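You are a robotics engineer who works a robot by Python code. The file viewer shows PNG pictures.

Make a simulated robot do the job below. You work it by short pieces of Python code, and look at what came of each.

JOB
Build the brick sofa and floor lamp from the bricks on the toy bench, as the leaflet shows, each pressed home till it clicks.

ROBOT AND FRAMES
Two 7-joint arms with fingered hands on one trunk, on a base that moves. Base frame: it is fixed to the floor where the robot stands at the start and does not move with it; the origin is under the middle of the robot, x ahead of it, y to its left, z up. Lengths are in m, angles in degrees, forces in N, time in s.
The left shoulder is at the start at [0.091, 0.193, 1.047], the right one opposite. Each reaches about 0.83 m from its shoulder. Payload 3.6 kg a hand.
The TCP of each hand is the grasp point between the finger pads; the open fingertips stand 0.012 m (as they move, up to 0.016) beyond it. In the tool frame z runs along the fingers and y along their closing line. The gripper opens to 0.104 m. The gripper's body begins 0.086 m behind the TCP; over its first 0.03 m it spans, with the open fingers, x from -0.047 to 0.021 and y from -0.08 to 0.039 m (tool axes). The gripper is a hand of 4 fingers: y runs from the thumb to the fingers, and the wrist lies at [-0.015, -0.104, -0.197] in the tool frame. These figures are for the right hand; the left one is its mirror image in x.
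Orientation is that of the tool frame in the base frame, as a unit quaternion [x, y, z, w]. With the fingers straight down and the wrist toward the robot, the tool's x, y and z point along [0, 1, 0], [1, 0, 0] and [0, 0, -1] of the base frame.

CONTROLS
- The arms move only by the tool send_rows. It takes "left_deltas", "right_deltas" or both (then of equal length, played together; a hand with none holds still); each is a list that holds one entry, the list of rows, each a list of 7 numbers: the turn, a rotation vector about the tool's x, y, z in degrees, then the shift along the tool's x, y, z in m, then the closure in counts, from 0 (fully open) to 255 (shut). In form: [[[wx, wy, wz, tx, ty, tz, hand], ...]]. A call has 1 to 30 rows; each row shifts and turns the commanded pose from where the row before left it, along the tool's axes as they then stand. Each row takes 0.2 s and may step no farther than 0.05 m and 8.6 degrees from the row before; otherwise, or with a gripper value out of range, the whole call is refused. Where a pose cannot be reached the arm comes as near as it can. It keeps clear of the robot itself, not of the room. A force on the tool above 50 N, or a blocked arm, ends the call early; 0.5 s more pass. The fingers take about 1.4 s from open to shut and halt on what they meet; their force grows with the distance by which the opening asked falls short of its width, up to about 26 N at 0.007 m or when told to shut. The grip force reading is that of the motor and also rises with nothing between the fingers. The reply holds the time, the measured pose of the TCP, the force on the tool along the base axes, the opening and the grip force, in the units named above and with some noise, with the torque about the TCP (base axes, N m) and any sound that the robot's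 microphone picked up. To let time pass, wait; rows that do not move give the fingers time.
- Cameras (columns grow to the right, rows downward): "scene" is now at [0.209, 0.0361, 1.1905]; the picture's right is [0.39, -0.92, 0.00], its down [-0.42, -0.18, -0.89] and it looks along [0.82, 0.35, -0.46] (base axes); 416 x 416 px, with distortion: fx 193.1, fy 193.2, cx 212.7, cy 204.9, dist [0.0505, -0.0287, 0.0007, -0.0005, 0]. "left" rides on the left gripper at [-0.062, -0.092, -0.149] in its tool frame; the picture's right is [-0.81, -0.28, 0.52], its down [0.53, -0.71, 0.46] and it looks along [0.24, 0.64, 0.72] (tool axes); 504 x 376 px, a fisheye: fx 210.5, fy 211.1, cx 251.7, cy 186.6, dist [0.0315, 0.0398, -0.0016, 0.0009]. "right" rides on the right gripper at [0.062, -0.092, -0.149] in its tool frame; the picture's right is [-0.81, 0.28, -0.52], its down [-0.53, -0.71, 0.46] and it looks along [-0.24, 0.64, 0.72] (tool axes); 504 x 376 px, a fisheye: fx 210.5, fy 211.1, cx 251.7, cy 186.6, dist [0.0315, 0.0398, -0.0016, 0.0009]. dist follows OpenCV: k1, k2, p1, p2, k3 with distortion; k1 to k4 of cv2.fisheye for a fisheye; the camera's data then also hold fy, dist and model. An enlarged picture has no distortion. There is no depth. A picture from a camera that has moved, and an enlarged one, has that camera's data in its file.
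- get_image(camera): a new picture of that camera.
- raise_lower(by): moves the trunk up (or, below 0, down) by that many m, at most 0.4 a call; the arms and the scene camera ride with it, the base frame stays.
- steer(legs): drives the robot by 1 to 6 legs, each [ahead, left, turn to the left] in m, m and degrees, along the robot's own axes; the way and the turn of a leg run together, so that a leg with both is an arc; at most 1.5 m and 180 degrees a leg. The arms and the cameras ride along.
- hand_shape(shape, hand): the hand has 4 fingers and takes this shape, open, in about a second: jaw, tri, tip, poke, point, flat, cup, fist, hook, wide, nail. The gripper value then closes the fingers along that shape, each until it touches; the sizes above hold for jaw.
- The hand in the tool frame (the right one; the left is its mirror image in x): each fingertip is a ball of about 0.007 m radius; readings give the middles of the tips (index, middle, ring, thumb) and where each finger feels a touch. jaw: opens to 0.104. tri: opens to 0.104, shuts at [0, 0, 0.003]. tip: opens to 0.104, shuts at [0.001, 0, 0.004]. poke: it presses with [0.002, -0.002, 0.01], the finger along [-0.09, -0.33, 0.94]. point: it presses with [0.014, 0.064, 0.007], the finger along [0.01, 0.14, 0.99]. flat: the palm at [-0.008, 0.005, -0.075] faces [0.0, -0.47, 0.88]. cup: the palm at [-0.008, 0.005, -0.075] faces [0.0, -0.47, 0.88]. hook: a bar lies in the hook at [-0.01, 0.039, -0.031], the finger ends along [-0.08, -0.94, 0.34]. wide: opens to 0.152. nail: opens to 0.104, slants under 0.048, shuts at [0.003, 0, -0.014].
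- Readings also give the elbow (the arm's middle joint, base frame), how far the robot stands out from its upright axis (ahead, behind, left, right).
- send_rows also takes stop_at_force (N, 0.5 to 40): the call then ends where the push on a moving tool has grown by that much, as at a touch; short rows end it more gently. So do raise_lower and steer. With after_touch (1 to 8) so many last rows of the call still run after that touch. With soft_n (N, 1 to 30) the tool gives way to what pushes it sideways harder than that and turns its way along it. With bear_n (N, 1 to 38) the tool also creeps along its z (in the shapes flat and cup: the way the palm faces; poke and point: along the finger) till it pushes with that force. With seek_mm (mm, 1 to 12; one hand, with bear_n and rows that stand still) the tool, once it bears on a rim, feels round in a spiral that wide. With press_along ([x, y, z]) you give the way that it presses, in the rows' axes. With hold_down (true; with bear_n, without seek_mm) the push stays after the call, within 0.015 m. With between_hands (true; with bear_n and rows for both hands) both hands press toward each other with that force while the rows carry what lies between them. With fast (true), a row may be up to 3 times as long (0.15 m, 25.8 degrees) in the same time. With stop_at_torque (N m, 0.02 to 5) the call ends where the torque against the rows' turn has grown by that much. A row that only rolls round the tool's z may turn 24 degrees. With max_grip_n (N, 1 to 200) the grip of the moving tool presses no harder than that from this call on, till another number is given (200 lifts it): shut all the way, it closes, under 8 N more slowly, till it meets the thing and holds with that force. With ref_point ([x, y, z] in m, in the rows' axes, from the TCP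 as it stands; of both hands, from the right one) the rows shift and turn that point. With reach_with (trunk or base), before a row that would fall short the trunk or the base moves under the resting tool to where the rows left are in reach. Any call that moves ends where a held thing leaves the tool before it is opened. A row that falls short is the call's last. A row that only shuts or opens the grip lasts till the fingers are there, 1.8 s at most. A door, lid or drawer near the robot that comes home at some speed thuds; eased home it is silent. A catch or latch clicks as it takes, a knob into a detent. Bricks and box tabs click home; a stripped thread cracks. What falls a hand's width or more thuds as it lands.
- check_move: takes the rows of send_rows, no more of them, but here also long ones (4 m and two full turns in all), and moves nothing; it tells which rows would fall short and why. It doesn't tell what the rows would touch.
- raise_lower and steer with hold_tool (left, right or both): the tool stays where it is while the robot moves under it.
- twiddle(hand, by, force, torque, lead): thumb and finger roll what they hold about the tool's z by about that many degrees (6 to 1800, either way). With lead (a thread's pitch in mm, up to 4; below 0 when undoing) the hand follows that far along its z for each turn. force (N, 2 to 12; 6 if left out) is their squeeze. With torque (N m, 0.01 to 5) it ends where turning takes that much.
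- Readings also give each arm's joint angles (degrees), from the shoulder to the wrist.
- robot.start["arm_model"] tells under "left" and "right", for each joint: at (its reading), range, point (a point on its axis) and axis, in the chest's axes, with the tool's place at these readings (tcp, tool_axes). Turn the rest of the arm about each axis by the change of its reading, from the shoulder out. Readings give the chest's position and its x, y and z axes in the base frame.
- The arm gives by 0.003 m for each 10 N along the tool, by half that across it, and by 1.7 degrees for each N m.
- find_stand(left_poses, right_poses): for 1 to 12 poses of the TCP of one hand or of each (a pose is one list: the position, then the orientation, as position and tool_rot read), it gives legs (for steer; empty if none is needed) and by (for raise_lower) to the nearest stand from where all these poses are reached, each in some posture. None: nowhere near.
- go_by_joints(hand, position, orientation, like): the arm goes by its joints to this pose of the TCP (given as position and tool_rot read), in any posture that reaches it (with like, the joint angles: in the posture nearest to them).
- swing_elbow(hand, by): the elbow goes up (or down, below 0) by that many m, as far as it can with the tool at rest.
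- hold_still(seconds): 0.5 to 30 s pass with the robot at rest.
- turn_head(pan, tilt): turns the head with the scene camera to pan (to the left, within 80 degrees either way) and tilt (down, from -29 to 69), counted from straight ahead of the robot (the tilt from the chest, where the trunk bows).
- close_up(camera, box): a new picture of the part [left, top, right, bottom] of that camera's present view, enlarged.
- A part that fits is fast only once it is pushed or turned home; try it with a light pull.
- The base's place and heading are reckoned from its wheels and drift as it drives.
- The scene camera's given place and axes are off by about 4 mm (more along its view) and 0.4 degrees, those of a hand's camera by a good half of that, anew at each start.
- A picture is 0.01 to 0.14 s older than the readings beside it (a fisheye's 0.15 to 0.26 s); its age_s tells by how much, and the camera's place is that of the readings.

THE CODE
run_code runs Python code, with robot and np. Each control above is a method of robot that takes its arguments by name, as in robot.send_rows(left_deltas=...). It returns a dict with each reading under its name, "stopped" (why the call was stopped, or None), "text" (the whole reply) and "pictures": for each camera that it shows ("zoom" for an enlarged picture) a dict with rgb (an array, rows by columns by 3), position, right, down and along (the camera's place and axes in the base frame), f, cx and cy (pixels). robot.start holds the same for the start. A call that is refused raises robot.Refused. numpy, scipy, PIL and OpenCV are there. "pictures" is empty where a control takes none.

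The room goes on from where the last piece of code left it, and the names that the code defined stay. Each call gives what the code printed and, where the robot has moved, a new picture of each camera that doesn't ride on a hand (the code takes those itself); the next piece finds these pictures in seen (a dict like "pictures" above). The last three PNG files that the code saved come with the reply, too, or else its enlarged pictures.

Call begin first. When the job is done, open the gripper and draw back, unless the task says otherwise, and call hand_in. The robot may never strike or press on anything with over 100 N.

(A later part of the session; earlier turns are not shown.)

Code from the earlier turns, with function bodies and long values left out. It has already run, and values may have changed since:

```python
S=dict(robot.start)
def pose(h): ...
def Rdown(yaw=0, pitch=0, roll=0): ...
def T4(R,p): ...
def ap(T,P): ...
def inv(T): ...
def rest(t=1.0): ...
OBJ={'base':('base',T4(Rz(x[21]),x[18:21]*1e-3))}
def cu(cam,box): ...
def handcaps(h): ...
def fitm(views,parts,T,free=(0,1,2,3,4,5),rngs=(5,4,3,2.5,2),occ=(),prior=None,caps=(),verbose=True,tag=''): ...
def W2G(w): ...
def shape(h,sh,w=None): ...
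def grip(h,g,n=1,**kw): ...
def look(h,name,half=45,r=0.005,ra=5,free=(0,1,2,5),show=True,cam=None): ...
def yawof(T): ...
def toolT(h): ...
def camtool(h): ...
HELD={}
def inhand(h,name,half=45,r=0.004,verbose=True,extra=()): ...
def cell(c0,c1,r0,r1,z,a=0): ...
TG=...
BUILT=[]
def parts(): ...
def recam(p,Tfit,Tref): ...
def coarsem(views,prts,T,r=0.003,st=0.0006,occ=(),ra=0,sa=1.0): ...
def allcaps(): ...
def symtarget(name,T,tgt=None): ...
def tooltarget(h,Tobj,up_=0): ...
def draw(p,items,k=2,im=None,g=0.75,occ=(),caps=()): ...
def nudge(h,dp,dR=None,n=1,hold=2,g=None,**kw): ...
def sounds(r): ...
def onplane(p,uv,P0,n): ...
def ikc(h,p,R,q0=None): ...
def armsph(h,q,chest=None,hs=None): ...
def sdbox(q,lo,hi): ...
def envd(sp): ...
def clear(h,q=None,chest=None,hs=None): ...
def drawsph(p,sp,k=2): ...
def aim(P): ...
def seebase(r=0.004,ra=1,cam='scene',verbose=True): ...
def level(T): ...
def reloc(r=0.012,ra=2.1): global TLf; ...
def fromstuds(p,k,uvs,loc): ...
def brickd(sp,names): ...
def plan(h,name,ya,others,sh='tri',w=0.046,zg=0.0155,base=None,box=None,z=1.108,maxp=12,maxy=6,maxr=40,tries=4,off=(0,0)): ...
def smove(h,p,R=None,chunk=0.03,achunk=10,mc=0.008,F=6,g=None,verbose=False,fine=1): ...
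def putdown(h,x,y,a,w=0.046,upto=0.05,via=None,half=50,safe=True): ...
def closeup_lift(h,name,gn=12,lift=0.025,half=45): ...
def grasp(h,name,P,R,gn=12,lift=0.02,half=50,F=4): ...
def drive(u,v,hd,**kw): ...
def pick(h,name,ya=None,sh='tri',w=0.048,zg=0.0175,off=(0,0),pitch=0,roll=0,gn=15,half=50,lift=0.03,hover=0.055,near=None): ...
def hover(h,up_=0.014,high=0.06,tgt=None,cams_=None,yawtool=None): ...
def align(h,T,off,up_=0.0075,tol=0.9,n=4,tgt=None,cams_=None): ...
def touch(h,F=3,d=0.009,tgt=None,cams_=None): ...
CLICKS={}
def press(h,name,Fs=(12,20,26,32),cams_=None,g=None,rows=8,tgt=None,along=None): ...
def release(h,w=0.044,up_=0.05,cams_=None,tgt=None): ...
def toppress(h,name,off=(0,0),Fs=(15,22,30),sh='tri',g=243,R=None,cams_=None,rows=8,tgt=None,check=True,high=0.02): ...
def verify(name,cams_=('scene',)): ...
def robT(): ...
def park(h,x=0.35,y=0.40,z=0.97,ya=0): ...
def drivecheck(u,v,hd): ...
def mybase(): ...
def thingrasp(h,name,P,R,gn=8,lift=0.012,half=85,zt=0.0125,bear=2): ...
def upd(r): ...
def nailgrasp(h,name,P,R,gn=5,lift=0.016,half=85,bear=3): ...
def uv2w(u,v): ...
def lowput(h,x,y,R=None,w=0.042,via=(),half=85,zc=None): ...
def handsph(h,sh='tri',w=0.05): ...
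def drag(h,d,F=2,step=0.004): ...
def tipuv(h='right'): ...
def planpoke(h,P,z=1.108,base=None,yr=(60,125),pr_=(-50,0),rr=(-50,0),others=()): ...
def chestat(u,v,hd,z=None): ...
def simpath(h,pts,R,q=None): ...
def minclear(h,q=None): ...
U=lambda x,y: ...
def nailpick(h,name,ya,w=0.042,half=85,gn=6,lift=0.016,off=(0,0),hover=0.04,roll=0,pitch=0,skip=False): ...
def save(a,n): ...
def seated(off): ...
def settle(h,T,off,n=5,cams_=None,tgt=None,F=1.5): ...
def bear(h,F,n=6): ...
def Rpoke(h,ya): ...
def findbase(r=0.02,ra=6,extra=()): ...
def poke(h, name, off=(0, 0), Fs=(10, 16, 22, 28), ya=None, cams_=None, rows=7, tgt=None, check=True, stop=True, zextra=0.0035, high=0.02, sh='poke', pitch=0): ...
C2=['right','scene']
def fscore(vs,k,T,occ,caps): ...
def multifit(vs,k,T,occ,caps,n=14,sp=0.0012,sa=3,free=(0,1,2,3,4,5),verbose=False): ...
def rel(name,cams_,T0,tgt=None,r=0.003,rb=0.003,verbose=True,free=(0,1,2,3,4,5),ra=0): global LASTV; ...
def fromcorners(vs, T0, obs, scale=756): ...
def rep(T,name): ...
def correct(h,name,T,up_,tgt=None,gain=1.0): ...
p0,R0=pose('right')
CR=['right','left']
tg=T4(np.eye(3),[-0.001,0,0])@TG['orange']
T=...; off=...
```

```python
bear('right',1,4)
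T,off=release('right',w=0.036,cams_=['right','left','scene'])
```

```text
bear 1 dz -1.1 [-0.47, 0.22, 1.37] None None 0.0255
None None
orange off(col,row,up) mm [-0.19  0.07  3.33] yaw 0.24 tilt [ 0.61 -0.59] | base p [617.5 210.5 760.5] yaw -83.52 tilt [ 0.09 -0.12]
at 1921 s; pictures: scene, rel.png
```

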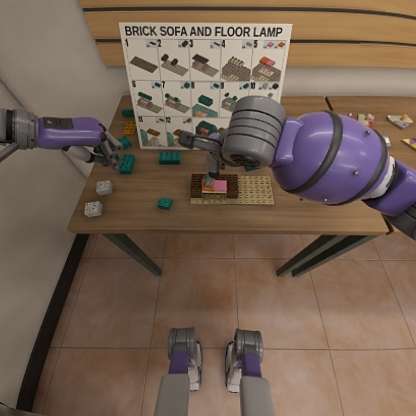

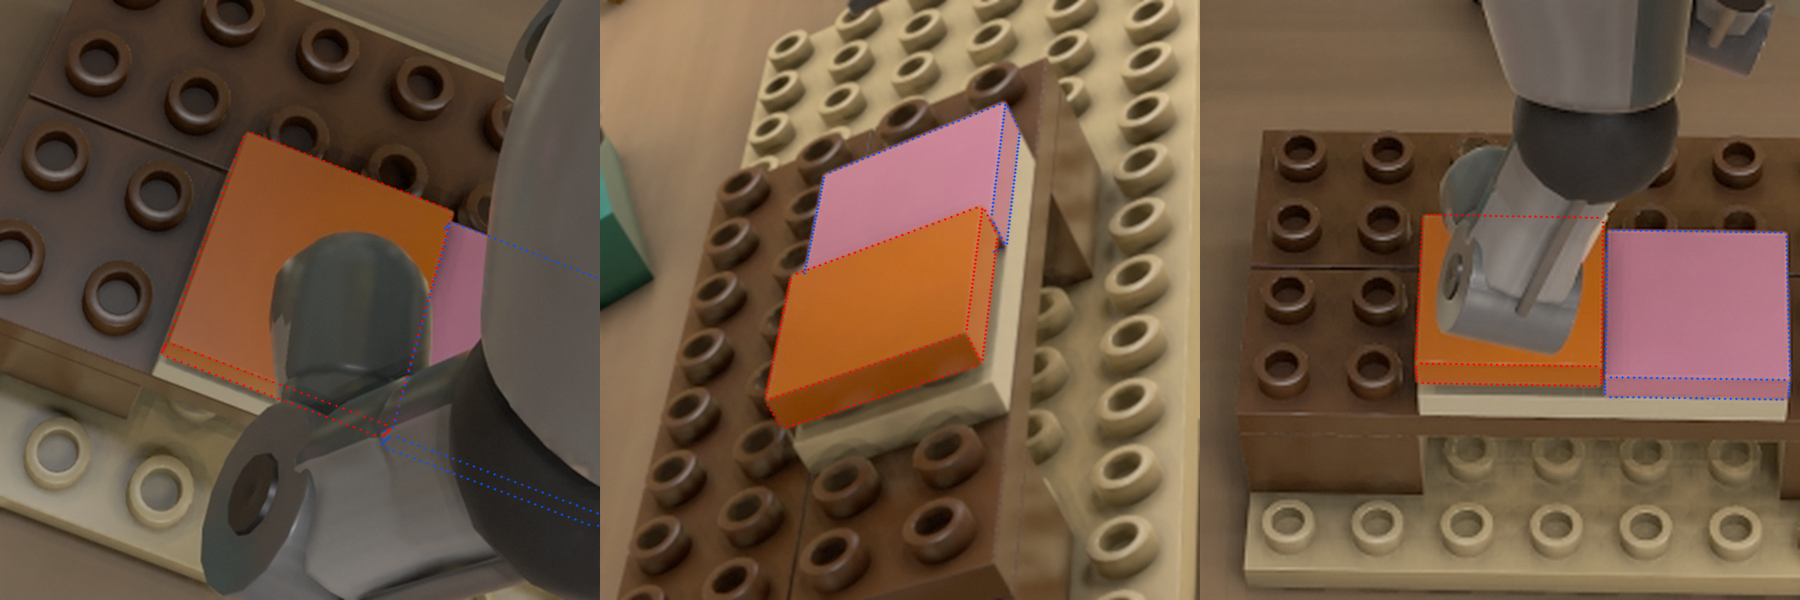

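```python
out=poke('right','orange',off=(0,0.001),sh='tip',ya=7,cams_=['scene','right','left'],Fs=(7,12,17,22))
print(CLICKS)
```

```text
smove ok; least clearance 154 mm [  96.   20.  -77.  117.   32. -102.   82.]
  finger off [ 0.1 -0.7  0. ]
touch True [-1.2 -0.1 -0.7] None
bear 7 dz -1.8 [-1.01, -1.25, 5.91] None None 0.0
     [None, None, None, [-0.0033, -0.0021, 0.0037]]
bear 12 dz -1.4 [-1.35, -1.77, 10.39] None None 0.0
     [None, None, None, [-0.0039, -0.0023, 0.006]]
bear 17 dz -0.7 [-2.91, -1.12, 15.87] click None 0.0
     [None, None, None, [-0.0046, -0.0028, 0.0086]]
bear 4 dz 0.2 [-0.74, -0.14, 5.55] None None 0.0
  base moved [ 1.1 -0.7 -0. ] turned 0.0
orange off(col,row,up) mm [-0.09  0.15 -0.07] yaw 0.05 tilt [ 0.06 -0.47] | base p [618.6 209.8 759.6] yaw -83.39 tilt [ 0.01 -0.09]
{'brownB': [('click', 22)], 'bplateA': [('click', 12)], 'bplateB': [('click', 22)], 'cream': [('click', 22)], 'pink': [('click', 12)], 'orange': [('click', 17)]}
at 1964 s; pictures: scene, base.png, rel.png
```

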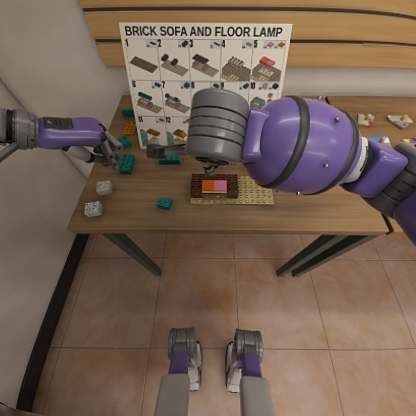

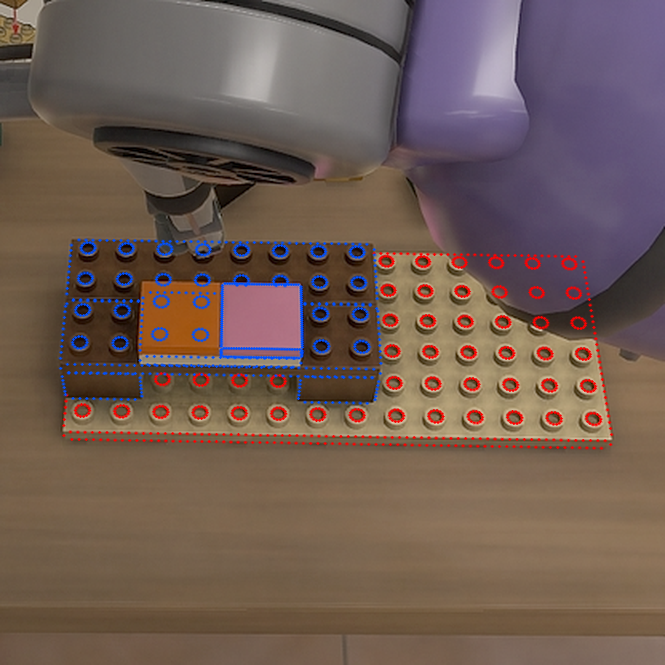

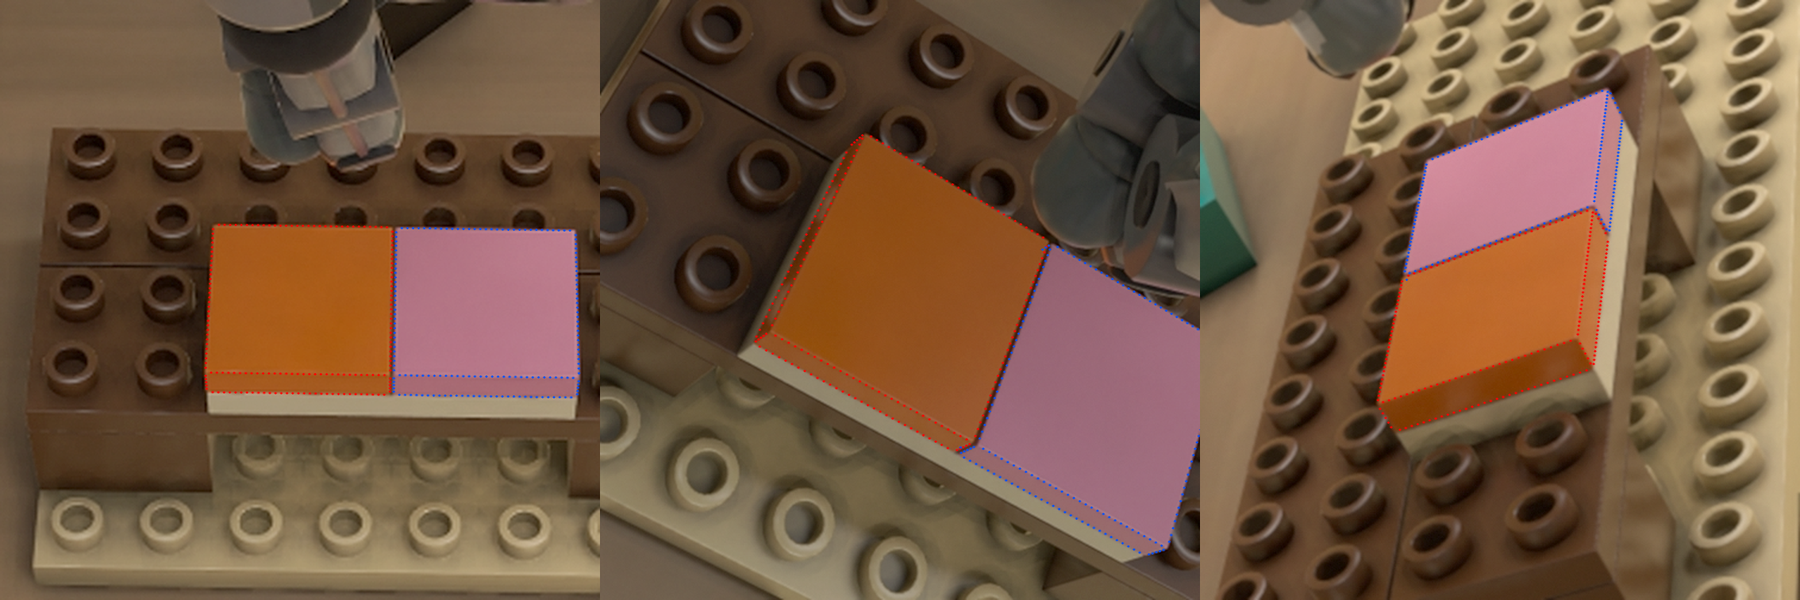

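```python
BUILT.append('orange')
smove('right',[0.62,0.0,0.88],Rdown(50,-10),chunk=0.07,achunk=18,fine=0);rest(0.8)
for n in ['tealC','tealB','black','yslopeA','yslopeB','tslopeA','whiteA','whiteB']:
    look('right',n,22,cam='scene',r=0.008,show=False)
v=cu('scene',[70,100,320,230]);save(draw(v,[OBJ[n] for n in OBJ if n not in BUILT and n!='base'],3.5),'v.png')
```

```text
smove ok; least clearance 172 mm [ 88.  84. -65. 121.  92. -37. -12.]
coarse 0.85 0.0 [ 0.  0. -0.]
  tealC n [275] med 0.13 inl 0.99 dx [ 0.62  1.1  -1.24 -0.  ]
tealC p [720.  148.  758.7] yaw -64.36 tilt [0. 0.]
coarse 0.87 0.0 [ 0.  0. -0.]
  tealB n [271] med 0.13 inl 0.99 dx [ 0.27 -0.2  -0.    0.04]
tealB p [704.1 406.8 759.9] yaw -81.71 tilt [0. 0.]
coarse 0.77 0.0 [-0.8  0.  -0. ]
  black n [154] med 0.24 inl 0.93 dx [ 0.66 -0.09 -0.08  0.06]
black p [704.4 274.4 759.9] yaw 51.12 tilt [0. 0.]
coarse 0.89 0.0 [ 0.  0. -0.]
  yslopeA n [149] med 0.27 inl 0.89 dx [ 0.05 -0.1  -0.01 -0.37]
yslopeA p [728.4 221.4 759.9] yaw 7.87 tilt [0. 0.]
coarse 0.86 0.0 [-1.6 -0.8 -0. ]
  yslopeB n [141] med 0.13 inl 0.97 dx [ 1.84  0.34 -1.43  0.2 ]
yslopeB p [745.6  15.  758.5] yaw -39.63 tilt [0. 0.]
coarse 0.86 0.0 [ 0.  0. -0.]
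  tslopeA n [172] med 0.22 inl 0.96 dx [-0.06 -0.35  0.04  0.02]
tslopeA p [548.2 381.4 760. ] yaw -6.07 tilt [0. 0.]
coarse 0.86 0.0 [ 0.8  1.6 -0. ]
  whiteA n [156] med 0.20 inl 0.97 dx [ 0.25  0.37 -0.03  0.25]
whiteA p [504.8 557.1 760. ] yaw -69.96 tilt [0. 0.]
coarse 0.84 0.0 [ 0.  0. -0.]
  whiteB n [157] med 0.18 inl 0.99 dx [ 0.53  0.28 -0.13  0.1 ]
whiteB p [572.5 557.  760.4] yaw 20.15 tilt [0. 0.]
at 1991 s; pictures: scene, v.png
```

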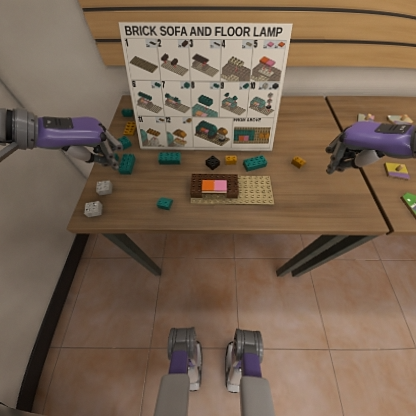

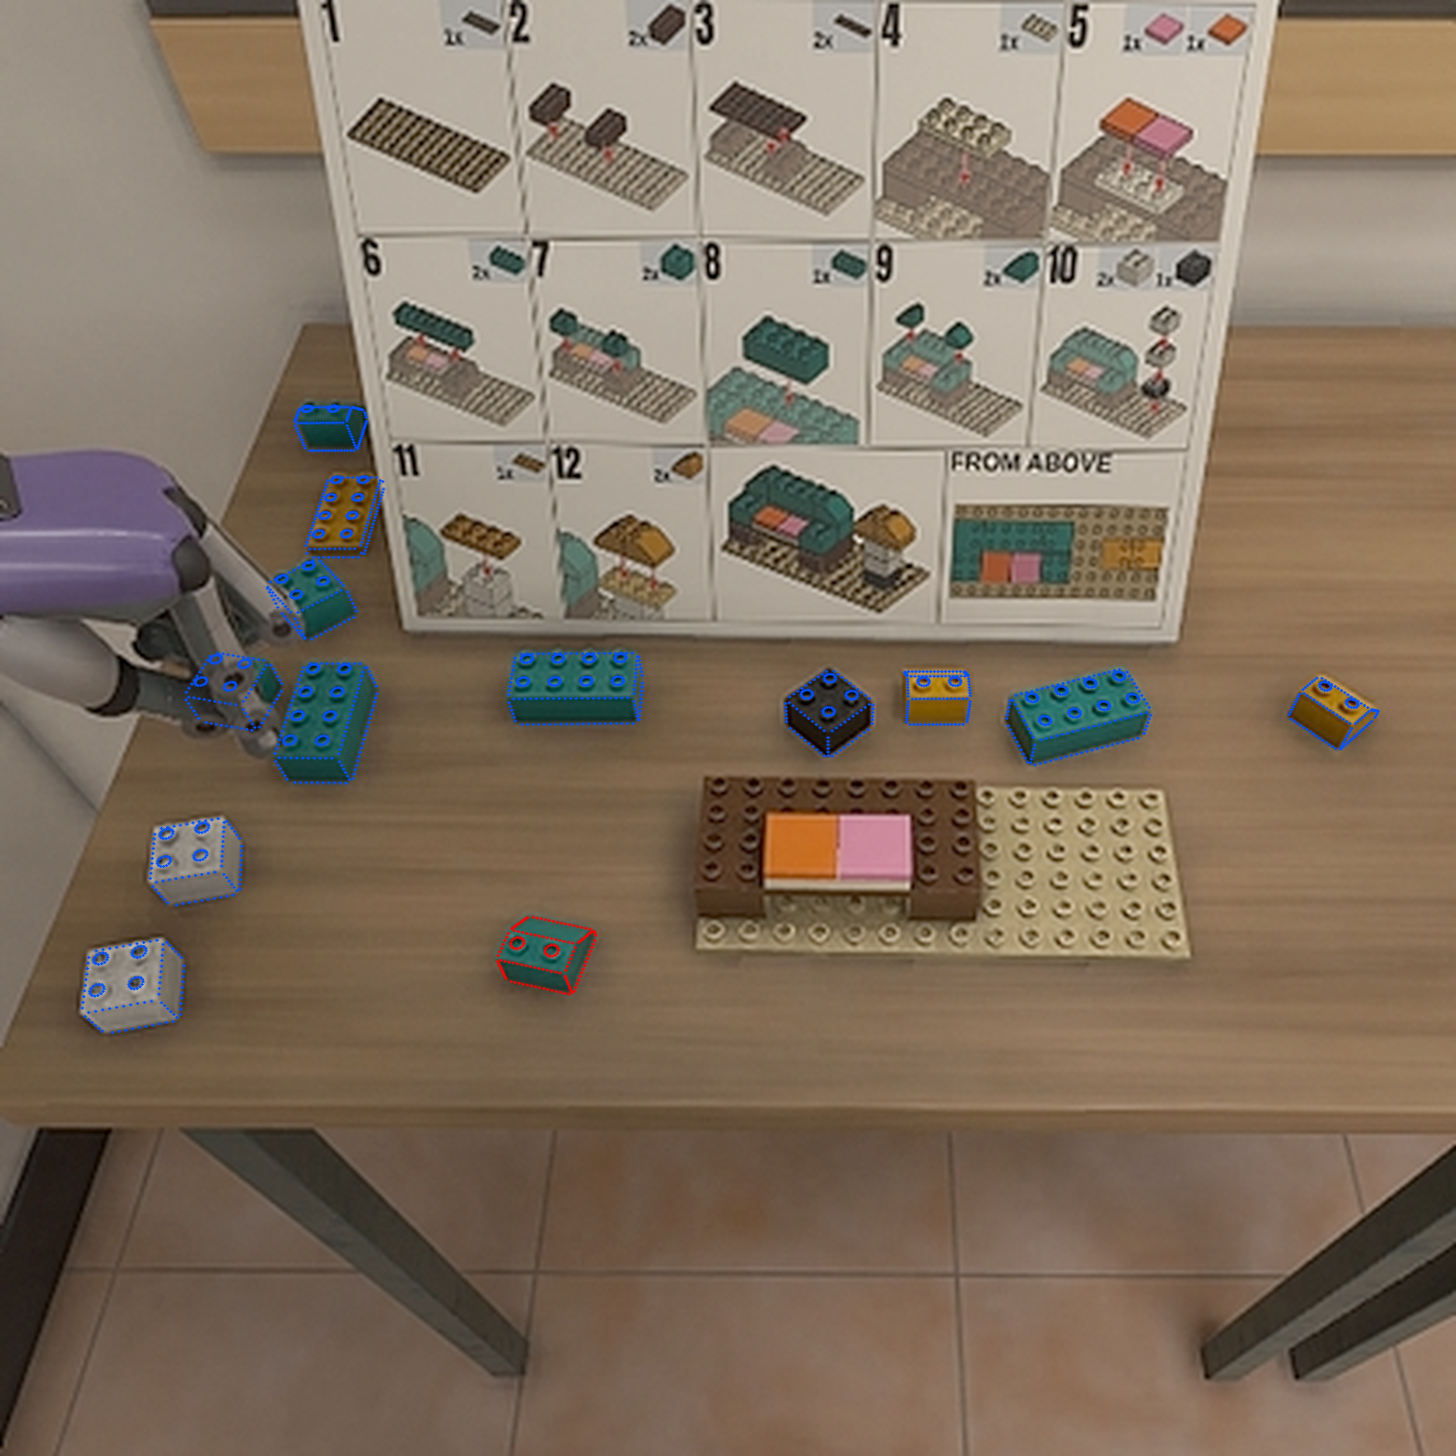

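```python
def syncbuilt():
    for n in BUILT: OBJ[n]=(OBJ[n][0],OBJ['base'][1]@TG[n])
def handclear(h,P,R,sh,w,skip):
    syncbuilt();hs=handsph(h,sh,w);sp=np.c_[hs[:,:3]@R.T+P,hs[:,3]]
    d=sorted((round(brickd(sp,[n]).min()*1e3,1),n,int(brickd(sp,[n]).argmin())) for n in OBJ if n not in skip)
    return [(float(a),b,c) for a,b,c in d[:3]]
def pickcheck(h,name,ya,sh='tri',w=0.046,zg=0.019,off=(0,0),pitch=0,roll=0,T=None,others=()):
    T=OBJ[name][1] if T is None else T;dy=round((ya-yawof(T))/90)*90;R=Rdown(yawof(T)+dy,pitch,roll);P=ap(T,[off[0],off[1],zg])
    print(name,h,'yaw %.0f'%(yawof(T)+dy),handclear(h,P,R,sh,w,[name]+list(others)),simpath(h,[P+[0,0,0.04],P],R))
def placecheck(h,name,ya,**kw): pickcheck(h,name,ya,T=OBJ['base'][1]@TG[name],**kw)
pickcheck('right','tealC',25,off=(0.013,0));placecheck('right','tealC',6,off=(0.013,0),w=0.042)
pickcheck('left','tealB',8,off=(-0.013,0));placecheck('left','tealA',6,off=(-0.013,0),w=0.042)
pickcheck('left','tealA',-83,off=(0.013,0))
```

```text
tealC right yaw 26 [(14.0, 'base', 18), (39.3, 'yslopeA', 23), (74.3, 'yslopeB', 35)] ({'board': (25.0, 32), 'wedge': (30.0, 32), 'wall': (302.0, 32), 'table': (6.0, 36)}, np.float64(0.0), array([ 90.,  42., -71.,  98.,  45., -59.,  38.]))
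tealC right yaw 7 [(4.5, 'bplateA', 18), (5.8, 'pink', 18), (6.6, 'cream', 18)] ({'board': (110.0, 32), 'wedge': (110.0, 32), 'wall': (381.0, 32), 'table': (39.0, 36)}, np.float64(0.0), array([ 90.,  30., -74., 116.,  28., -92.,  75.]))
tealB left yaw 8 [(68.1, 'tealA', 34), (81.1, 'bplateB', 13), (81.5, 'base', 16)] ({'board': (16.0, 32), 'wedge': (16.0, 32), 'wall': (291.0, 32), 'table': (7.0, 36)}, np.float64(0.0), array([ 82.,  40., -59.,  99.,  32., -73.,  54.]))
tealA left yaw 7 [(4.5, 'bplateA', 18), (5.8, 'orange', 18), (6.6, 'cream', 18)] ({'board': (110.0, 32), 'wedge': (110.0, 32), 'wall': (382.0, 32), 'table': (39.0, 36)}, np.float64(0.0), array([ 81.,  32., -63., 118.,  25., -95.,  68.]))
tealA left yaw -83 [(-1.3, 'teal2A', 16), (40.4, 'tealB', 28), (45.0, 'teal2B', 35)] ({'board': (46.0, 40), 'wedge': (85.0, 40), 'wall': (292.0, 10), 'table': (7.0, 36)}, np.float64(0.0), array([ 98.,  43., -68.,  51., 111., -80., -88.]))
at 1991 s; pictures: none, as the robot has not moved
```

```python
OBJ['tealA'],OBJ['tealB']=OBJ['tealB'],OBJ['tealA']
v=pick('right','tealC',25,sh='tri',w=0.046,zg=0.019,off=(0.013,0),gn=12,half=55)
```

```text
smove ok; least clearance 58 mm [101.  44. -71. 103.  53. -68.  40.]
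smove ok; least clearance 35 mm [ 96.  43. -73. 100.  50. -62.  39.]
coarse 0.78 0.0 [ 0.  0. -0.]
  tealC n [246] med 0.17 inl 0.99 dx [ 0.1  -0.33  0.73  0.05]
tealC p [719.8 147.8 760.7] yaw -64.31 tilt [0. 0.]
smove ok; least clearance 26 mm [ 94.  43. -73.  99.  48. -60.  40.]
at grasp, error mm [-1.6 -1.  -1.6]
width 0.0257 force 12.0 [[0.0093, 0.013, 0.0043], [-0.0084, 0.0139, 0.0038], None, [-0.0002, -0.0183, 0.0031]] [0.37, -0.28, 0.51] ['stops so far: 3']
lifted: width 0.026 [0.11, 0.4, 0.0] ['stops so far: 3']
coarse 0.36 2.5 [ 1.6 -4.  -2.4]
  tealC n [192] med 0.17 inl 0.98 dx [-0.62 -2.68  2.99 -0.49 -0.8  -3.07]
tealC p [715.9 144.6 791.6] yaw -64.88 tilt [0.08 0.93] in tool [12.1 -4.9 16.8]
at 2023 s; pictures: scene, look.png
```

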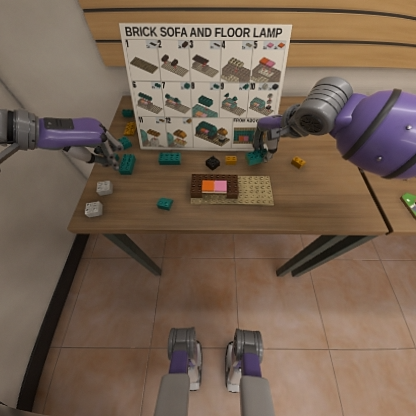

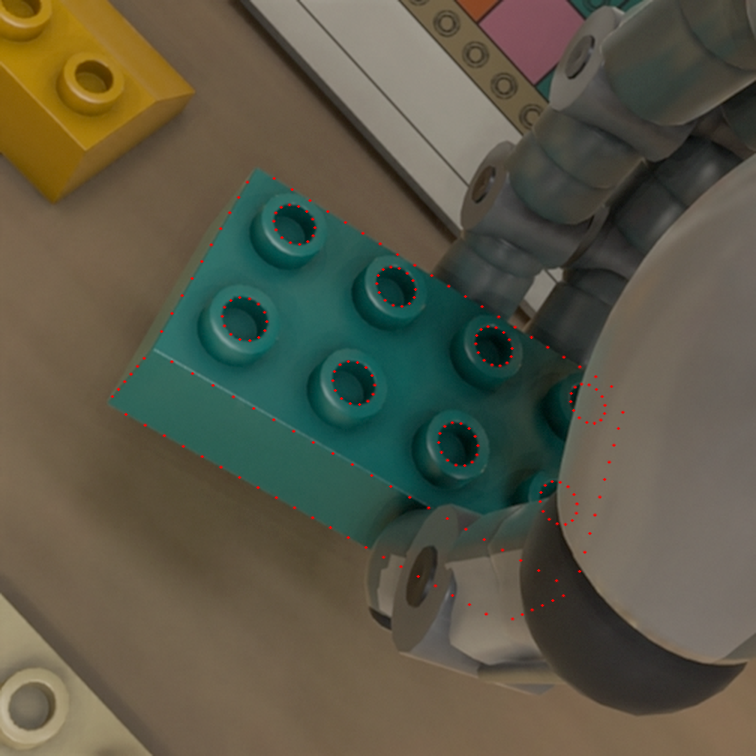

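```python
CR=['right','left','scene']
tg=T4(np.eye(3),[0,0.0015,0])@TG['tealC']
T,off=hover('right',up_=0.02,high=0.045,cams_=CR,tgt=tg)
T,off=align('right',T,off,up_=0.0155,tol=0.8,cams_=CR,tgt=tg,n=3)
```

```text
smove ok; least clearance 91 mm [ 98.  30. -74. 117.  36. -93.  76.]
smove ok; least clearance 111 mm [ 95.  31. -77. 116.  32. -90.  77.]
  right n [256, 1546] med 0.29 inl 0.93 dx [ 0.03 -0.15  0.34 -0.12 -0.01 -0.11]
  left n [623, 1566] med 0.57 inl 0.78 dx [-1.25 -0.74  0.77 -0.39  0.12 -0.14]
  scene n [561, 1667] med 0.18 inl 0.96 dx [-0.22 -0.71  0.52 -0.01 -0.   -0.07]
  tealC n [207, 233, 141] med 0.34 inl 0.85 dx [-0.01  0.17 -0.17  0.1   0.65  0.77]
tealC off(col,row,up) mm [-1.85  2.07 17.82] yaw 0.64 tilt [ 1.13 -0.22] | base p [618.1 209.5 759.9] yaw -83.51 tilt [ 0.13 -0.07]
  asked [-1.99 -1.75 -2.08] got [-2.5 -0.6 -2.1] rot asked [-1.15  0.1  -0.63] got [-1.45 -0.08 -0.49]
tealC off(col,row,up) mm [-0.83  0.26 15.33] yaw -0.24 tilt [ 0.11 -0.19] | base p [617.3 208.8 759.2] yaw -83.55 tilt [ 0.12 -0.05]
  asked [-0.09 -0.78  0.18] got [ 0.5 -2.  -0.8] rot asked [-0.13  0.18  0.24] got [0. 0. 0.]
tealC off(col,row,up) mm [ 0.43  0.28 14.25] yaw 0.54 tilt [ 0.43 -0.46] | base p [617.  209.1 760.7] yaw -83.45 tilt [ 0.13 -0.17]
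at 2061 s; pictures: scene, rel.png
```

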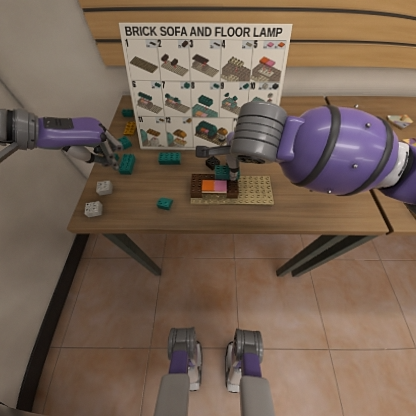

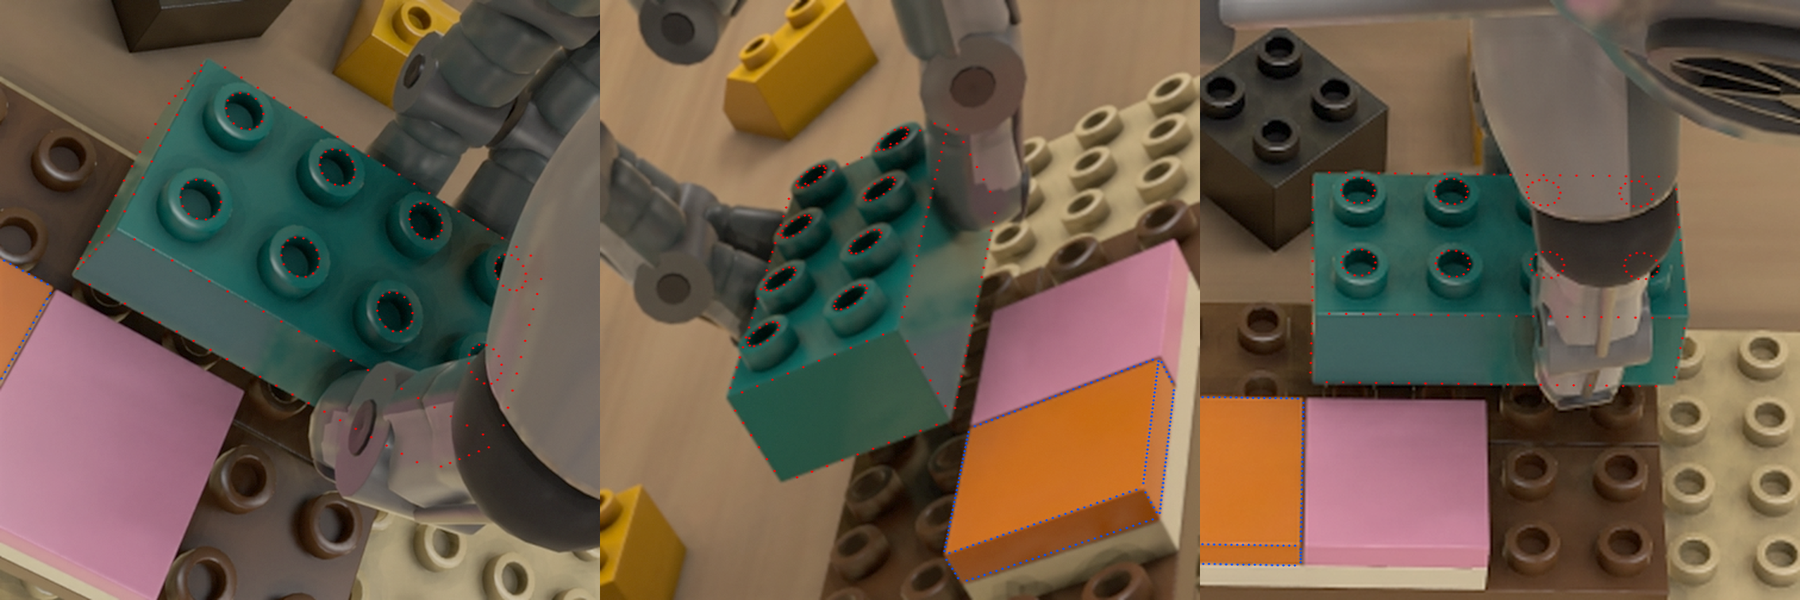

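```python
T,off=touch('right',F=2.5,d=0.014,cams_=C2)
if off[2]<5.2: T,off=settle('right',T,off,n=4,cams_=C2,F=1.5)
print(S.get('right_touch'),S['right_grip_width'])
```

```text
touch True [0.0, 0.07, 0.5] None
tealC off(col,row,up) mm [1.56 0.51 4.04] yaw -0.04 tilt [0.18 0.2 ] | base p [617.3 208.1 760.2] yaw -83.43 tilt [ 0.1  -0.02]
  slide [-0.54  1.2   0.  ] turn 0.0 [0.12, -0.42, 2.39] None
tealC off(col,row,up) mm [0.93 0.3  4.19] yaw 0.28 tilt [0.12 0.17] | base p [617.5 209.3 760. ] yaw -83.45 tilt [ 0.15 -0.09]
  slide [-0.38  0.69 -0.  ] turn -0.3 [0.02, -0.13, 2.14] None
tealC off(col,row,up) mm [-0.09 -0.09  3.54] yaw 0.00 tilt [0.35 0.6 ] | base p [618.  208.8 759.8] yaw -83.54 tilt [ 0.11 -0.03]
[[0.0091, 0.0147, 0.004], [-0.009, 0.0141, 0.0044], None, [-0.0006, -0.0177, 0.0031]] 0.0243
at 2087 s; pictures: scene, rel.png
```

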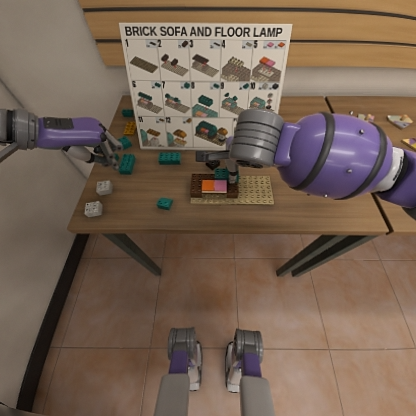

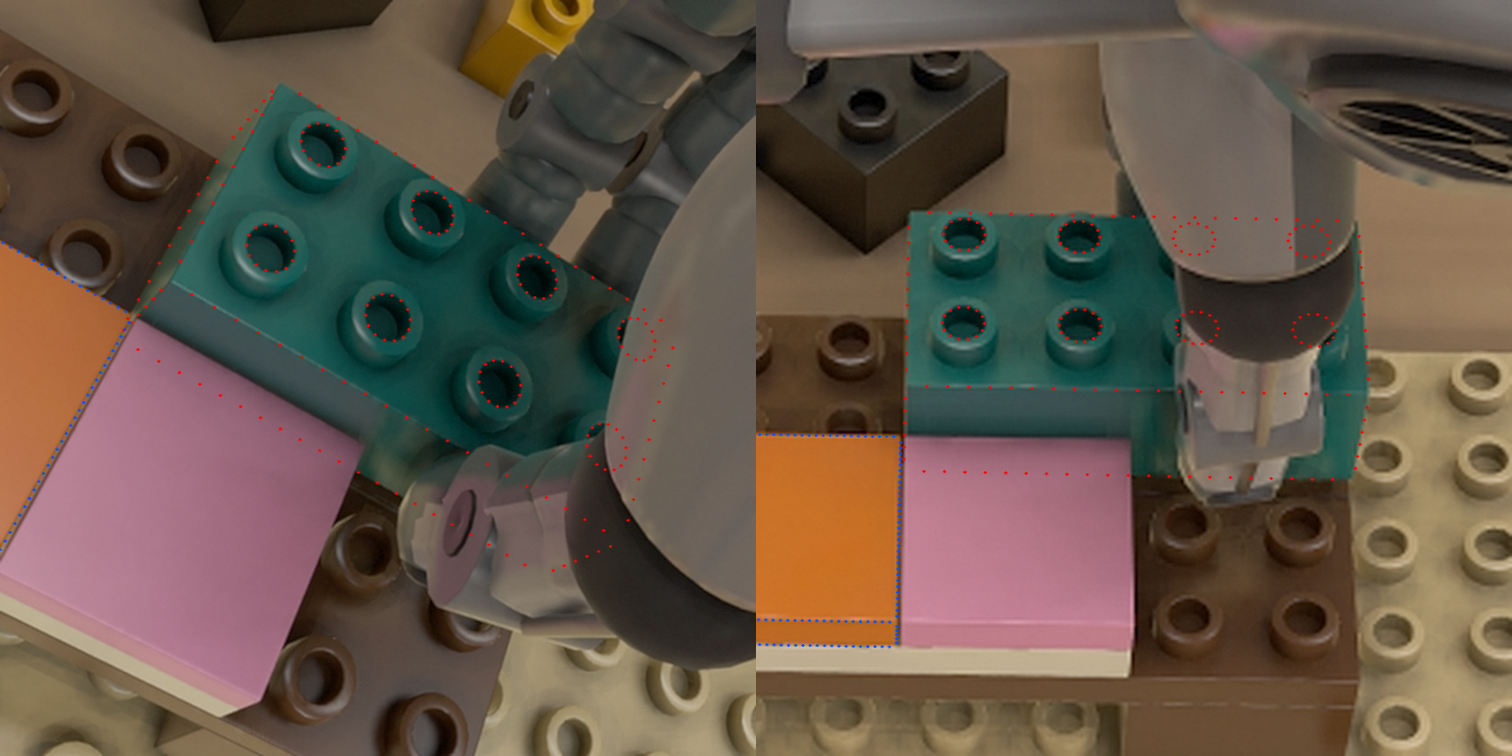

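```python
bear('right',1,3)
T,off=release('right',w=0.042,cams_=C2)
if seated(off):
    out=poke('right','tealC',sh='tip',ya=7,cams_=['scene','right'],Fs=(10,16,22,28))
    print(CLICKS.get('tealC'))
```

```text
bear 1 dz -0.2 [0.4, -0.13, 1.44] None None 0.0247
None None
tealC off(col,row,up) mm [-0.13 -0.09  3.38] yaw 0.14 tilt [0.62 0.31] | base p [617.9 209.3 759.1] yaw -83.59 tilt [ 0.05 -0.04]
smove ok; least clearance 136 mm [ 98.  28. -73. 117.  36. -97.  76.]
  finger off [0.7 2.9 0. ]
  finger off [2.  1.5 0. ]
  finger off [-1.4 -1.4  0. ]
touch True [ 0.4  0.8 -2.9] None
bear 10 dz -1.4 [-0.74, -0.65, 7.92] None None 0.0001
     [None, None, None, [-0.0032, 0.0005, -0.0005]]
bear 16 dz -0.4 [-1.46, -1.91, 15.02] None None 0.0001
     [[0.0015, -0.0022, 0.0009], None, None, [-0.0041, 0.0012, 0.0031]]
bear 22 dz -3.1 [-0.61, -2.77, 20.01] None None 0.0001
     [[0.0028, -0.0025, 0.0036], None, None, [-0.0039, 0.0014, 0.0031]]
bear 28 dz -0.5 [-3.65, -2.85, 26.85] click None 0.0001
     [[0.0031, -0.0019, 0.0031], None, None, [-0.0053, 0.0011, 0.0039]]
bear 4 dz 0.9 [-1.14, -1.02, 8.17] None None 0.0001
  base moved [0.4 0.8 0.1] turned 0.0
tealC off(col,row,up) mm [-0.11 -0.02 -0.09] yaw 0.07 tilt [0.16 0.24] | base p [618.1 210.2 760. ] yaw -83.49 tilt [ 0.05 -0.08]
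[('click', 28)]
at 2146 s; pictures: scene, base.png, rel.png
```

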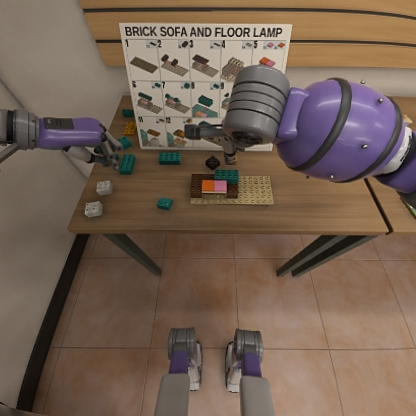

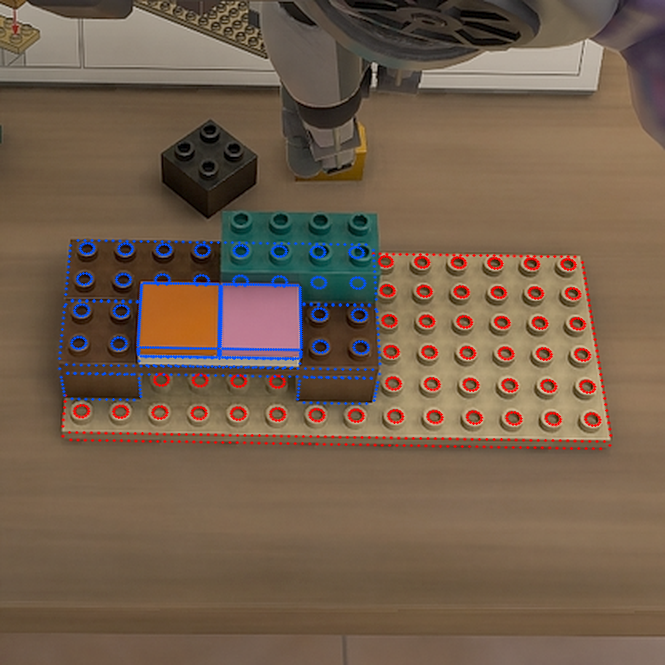

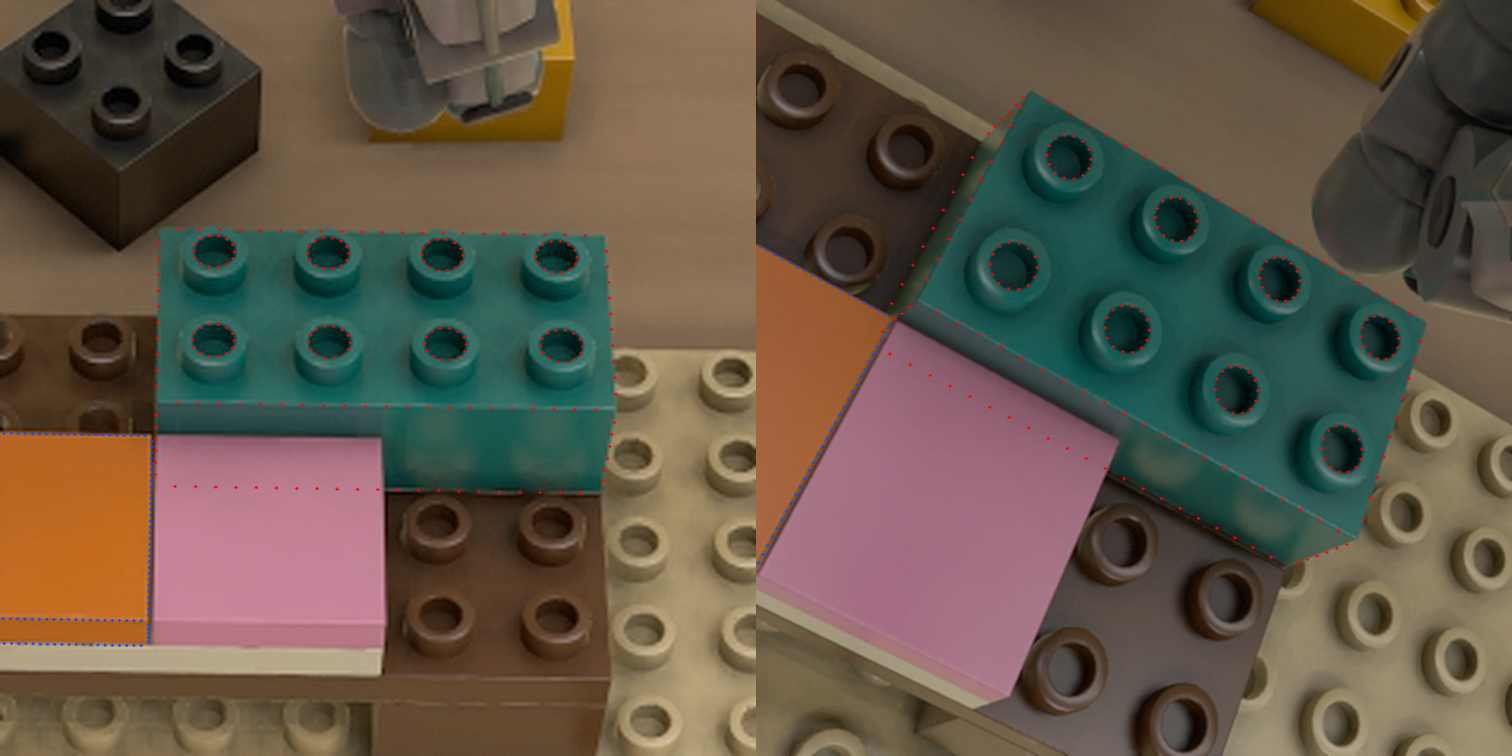

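```python
BUILT.append('tealC')
smove('right',[0.60,0.04,0.875],Rdown(65,-15),chunk=0.07,achunk=18,fine=0)
v=pick('left','tealA',8,sh='tri',w=0.046,zg=0.019,off=(-0.013,0),gn=12,half=55)
```

```text
smove ok; least clearance 156 mm [ 87.  80. -66. 120. 107. -37. -36.]
smove ok; least clearance 50 mm [ 95.  44. -65. 104.  42. -79.  57.]
smove ok; least clearance 28 mm [ 92.  44. -68. 102.  38. -74.  58.]
coarse 0.76 0.0 [-2.4  0.8 -0. ]
  tealA n [250] med 0.15 inl 0.97 dx [ 0.44 -0.24  0.98 -0.02]
tealA p [704.3 408.8 760.9] yaw -81.73 tilt [0. 0.]
smove ok; least clearance 18 mm [ 90.  44. -68. 101.  37. -72.  58.]
at grasp, error mm [-0.3 -1.6 -0.6]
width 0.0272 force 11.4 [[-0.0092, 0.0159, 0.0038], [0.0087, 0.015, 0.0038], None, [-0.0012, -0.0156, 0.0034]] [-0.18, -0.28, 0.55] ['stops so far: 3']
lifted: width 0.027 [-0.07, 0.37, -0.24] ['stops so far: 3']
coarse 0.64 0.0 [ 0.8 -0.8 -0.8]
  tealA n [191] med 0.20 inl 0.98 dx [-0.56 -0.26  0.35 -0.33  1.15  1.12]
tealA p [703.5 406.  789.4] yaw -80.62 tilt [ 0.51 -1.09] in tool [-11.8  -0.5  18.7]
at 2193 s; pictures: scene, look.png
```

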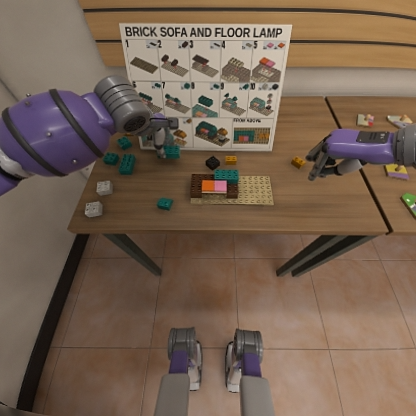

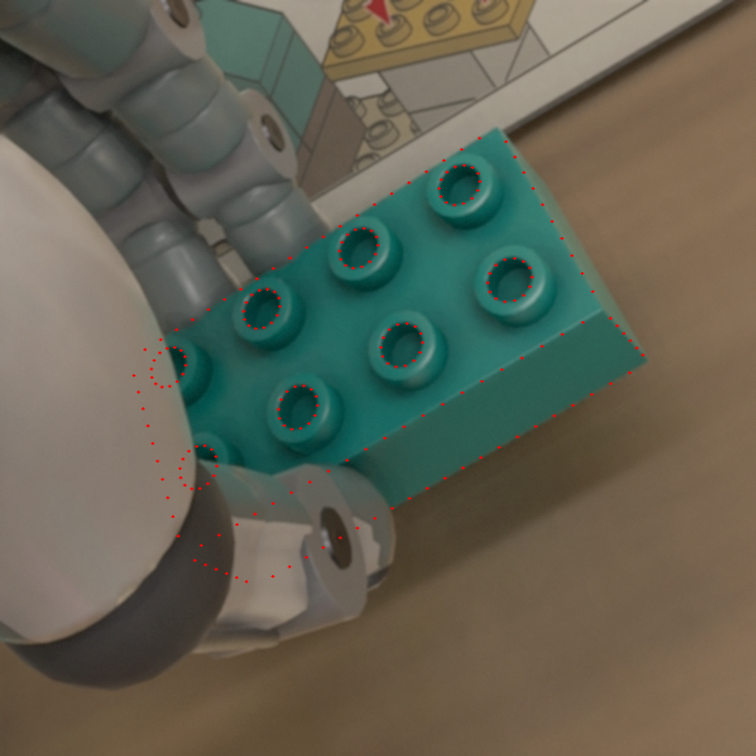

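```python
CL=['left','scene']
def bias(name,dx,dy): return T4(np.eye(3),[dx*1e-3,dy*1e-3,0])@TG[name]
tg=bias('tealA',-2,1.5)
T,off=hover('left',up_=0.028,high=0.045,cams_=CL+['right'],tgt=tg)
T,off=align('left',T,off,up_=0.023,tol=0.9,cams_=CL,tgt=tg,n=3)
nudge('left',[0,0,-0.007],n=7,hold=0,stop_at_force=2.5);rest(0.8)
T,off=rel('tealA',CL,toolT('left')@HELD['left'][1],None,verbose=False);HELD['left']=('tealA',inv(toolT('left'))@T)
```

```text
smove ok; least clearance 78 mm [ 94.  36. -70. 120.  36. -93.  73.]
smove ok; least clearance 120 mm [ 92.  35. -71. 120.  33. -92.  73.]
  left n [246, 1672] med 0.32 inl 0.93 dx [-0.13  0.02  0.09 -0.02 -0.13 -0.03]
  scene n [361, 1540] med 0.20 inl 0.96 dx [-0.15 -0.12  0.02 -0.01 -0.03 -0.04]
  right n [355, 1548] med 0.26 inl 0.93 dx [-0.85  0.26 -0.6   0.01 -0.06 -0.15]
  tealA n [186, 139, 240] med 0.41 inl 0.85 dx [ 0.27  0.21 -0.06  0.38 -0.49  0.37]
tealA off(col,row,up) mm [ 1.72  0.37 27.44] yaw 0.19 tilt [-0.44 -0.35] | base p [618.9 210.8 760.1] yaw -83.52 tilt [0.05 0.05]
  asked [-0.39  1.51 -4.34] got [-1.  -0.7 -4.5] rot asked [ 0.4   0.4  -0.19] got [0.46 0.67 0.08]
tealA off(col,row,up) mm [ 0.73 -1.27 24.7 ] yaw 0.15 tilt [-0.19  0.23] | base p [618.2 210.9 760.2] yaw -83.53 tilt [ 0.08 -0.01]
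  asked [ 1.11  0.8  -1.65] got [-0.2  1.  -2. ] rot asked [ 0.22 -0.2  -0.15] got [ 0.11 -0.56  0.08]
tealA off(col,row,up) mm [ 0.6   0.36 22.6 ] yaw 0.13 tilt [-0.2   0.77] | base p [618.7 211.  760.5] yaw -83.56 tilt [ 0.13 -0.02]
tealA off(col,row,up) mm [-1.58  1.94 15.75] yaw 0.94 tilt [0.32 0.32] | base p [619.3 210.9 759.3] yaw -83.48 tilt [ 0.17 -0.02]
at 2237 s; pictures: scene, rel.png
```

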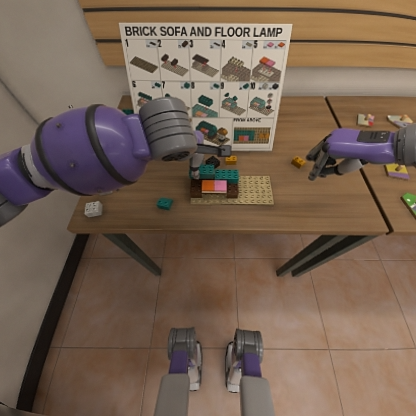

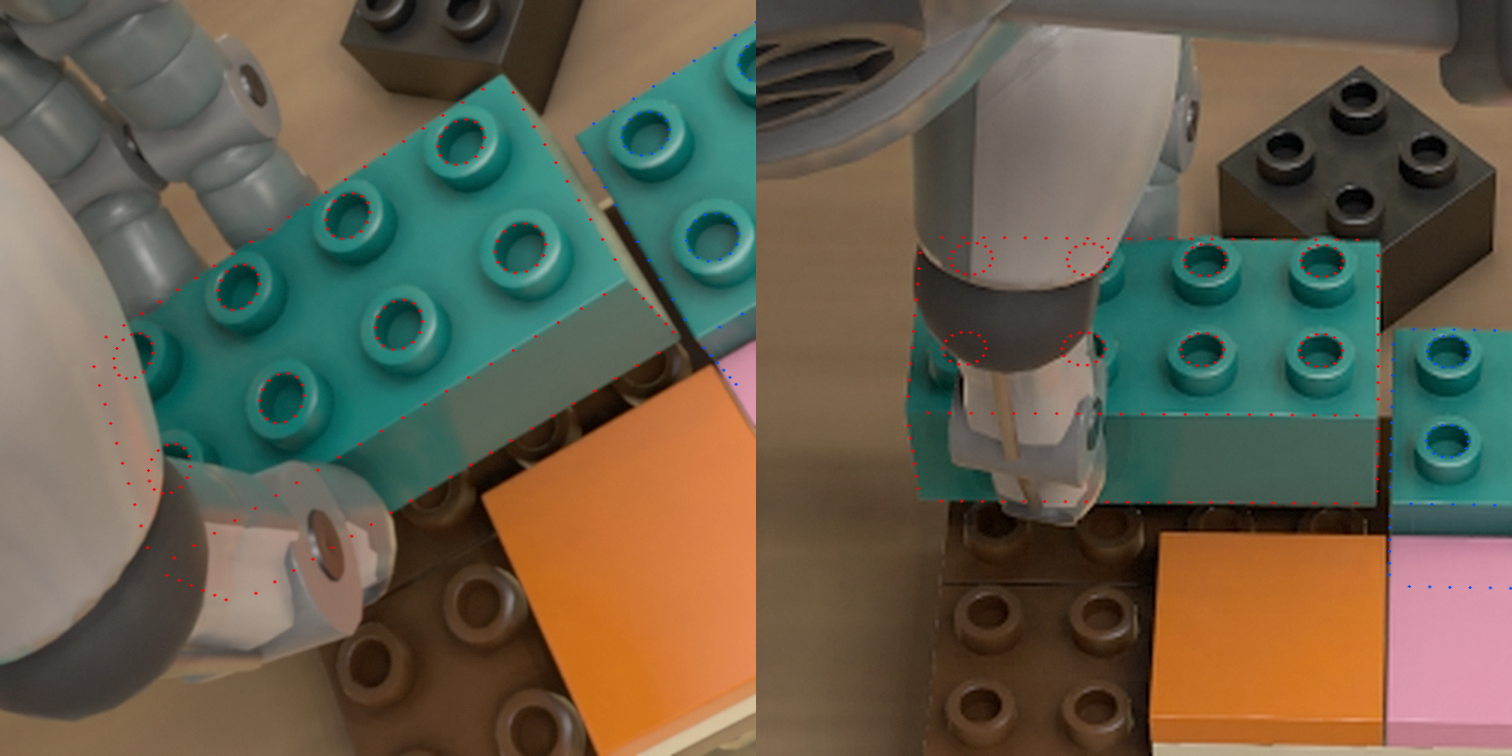

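```python
T,off=touch('left',F=2.5,d=0.015,cams_=CL)
if off[2]<5.2: T,off=settle('left',T,off,n=4,cams_=CL,F=1.5)
print(S.get('left_touch'),S['left_grip_width'])
```

```text
touch True [-0.32, -0.15, 0.46] None
tealA off(col,row,up) mm [-0.44  1.5   4.54] yaw 0.62 tilt [-0.63 -0.05] | base p [619.  211.2 761.1] yaw -83.47 tilt [ 0.12 -0.11]
  slide [-1.02 -0.48  0.  ] turn -0.6 [0.99, -0.26, 2.34] None
tealA off(col,row,up) mm [0.22 0.71 4.31] yaw 0.07 tilt [-0.    0.46] | base p [619.  211.9 759.5] yaw -83.58 tilt [ 0.13 -0.14]
  slide [-0.58  0.12  0.  ] turn -0.1 [0.24, 0.14, 2.12] None
tealA off(col,row,up) mm [ 0.18 -0.14  3.61] yaw -0.12 tilt [-0.57 -0.05] | base p [619.6 211.  760.1] yaw -83.60 tilt [0.08 0.1 ]
[[-0.0084, 0.0154, 0.0037], [0.0086, 0.0146, 0.0035], None, [0.0, -0.016, 0.0031]] 0.0268
at 2262 s; pictures: scene, rel.png
```

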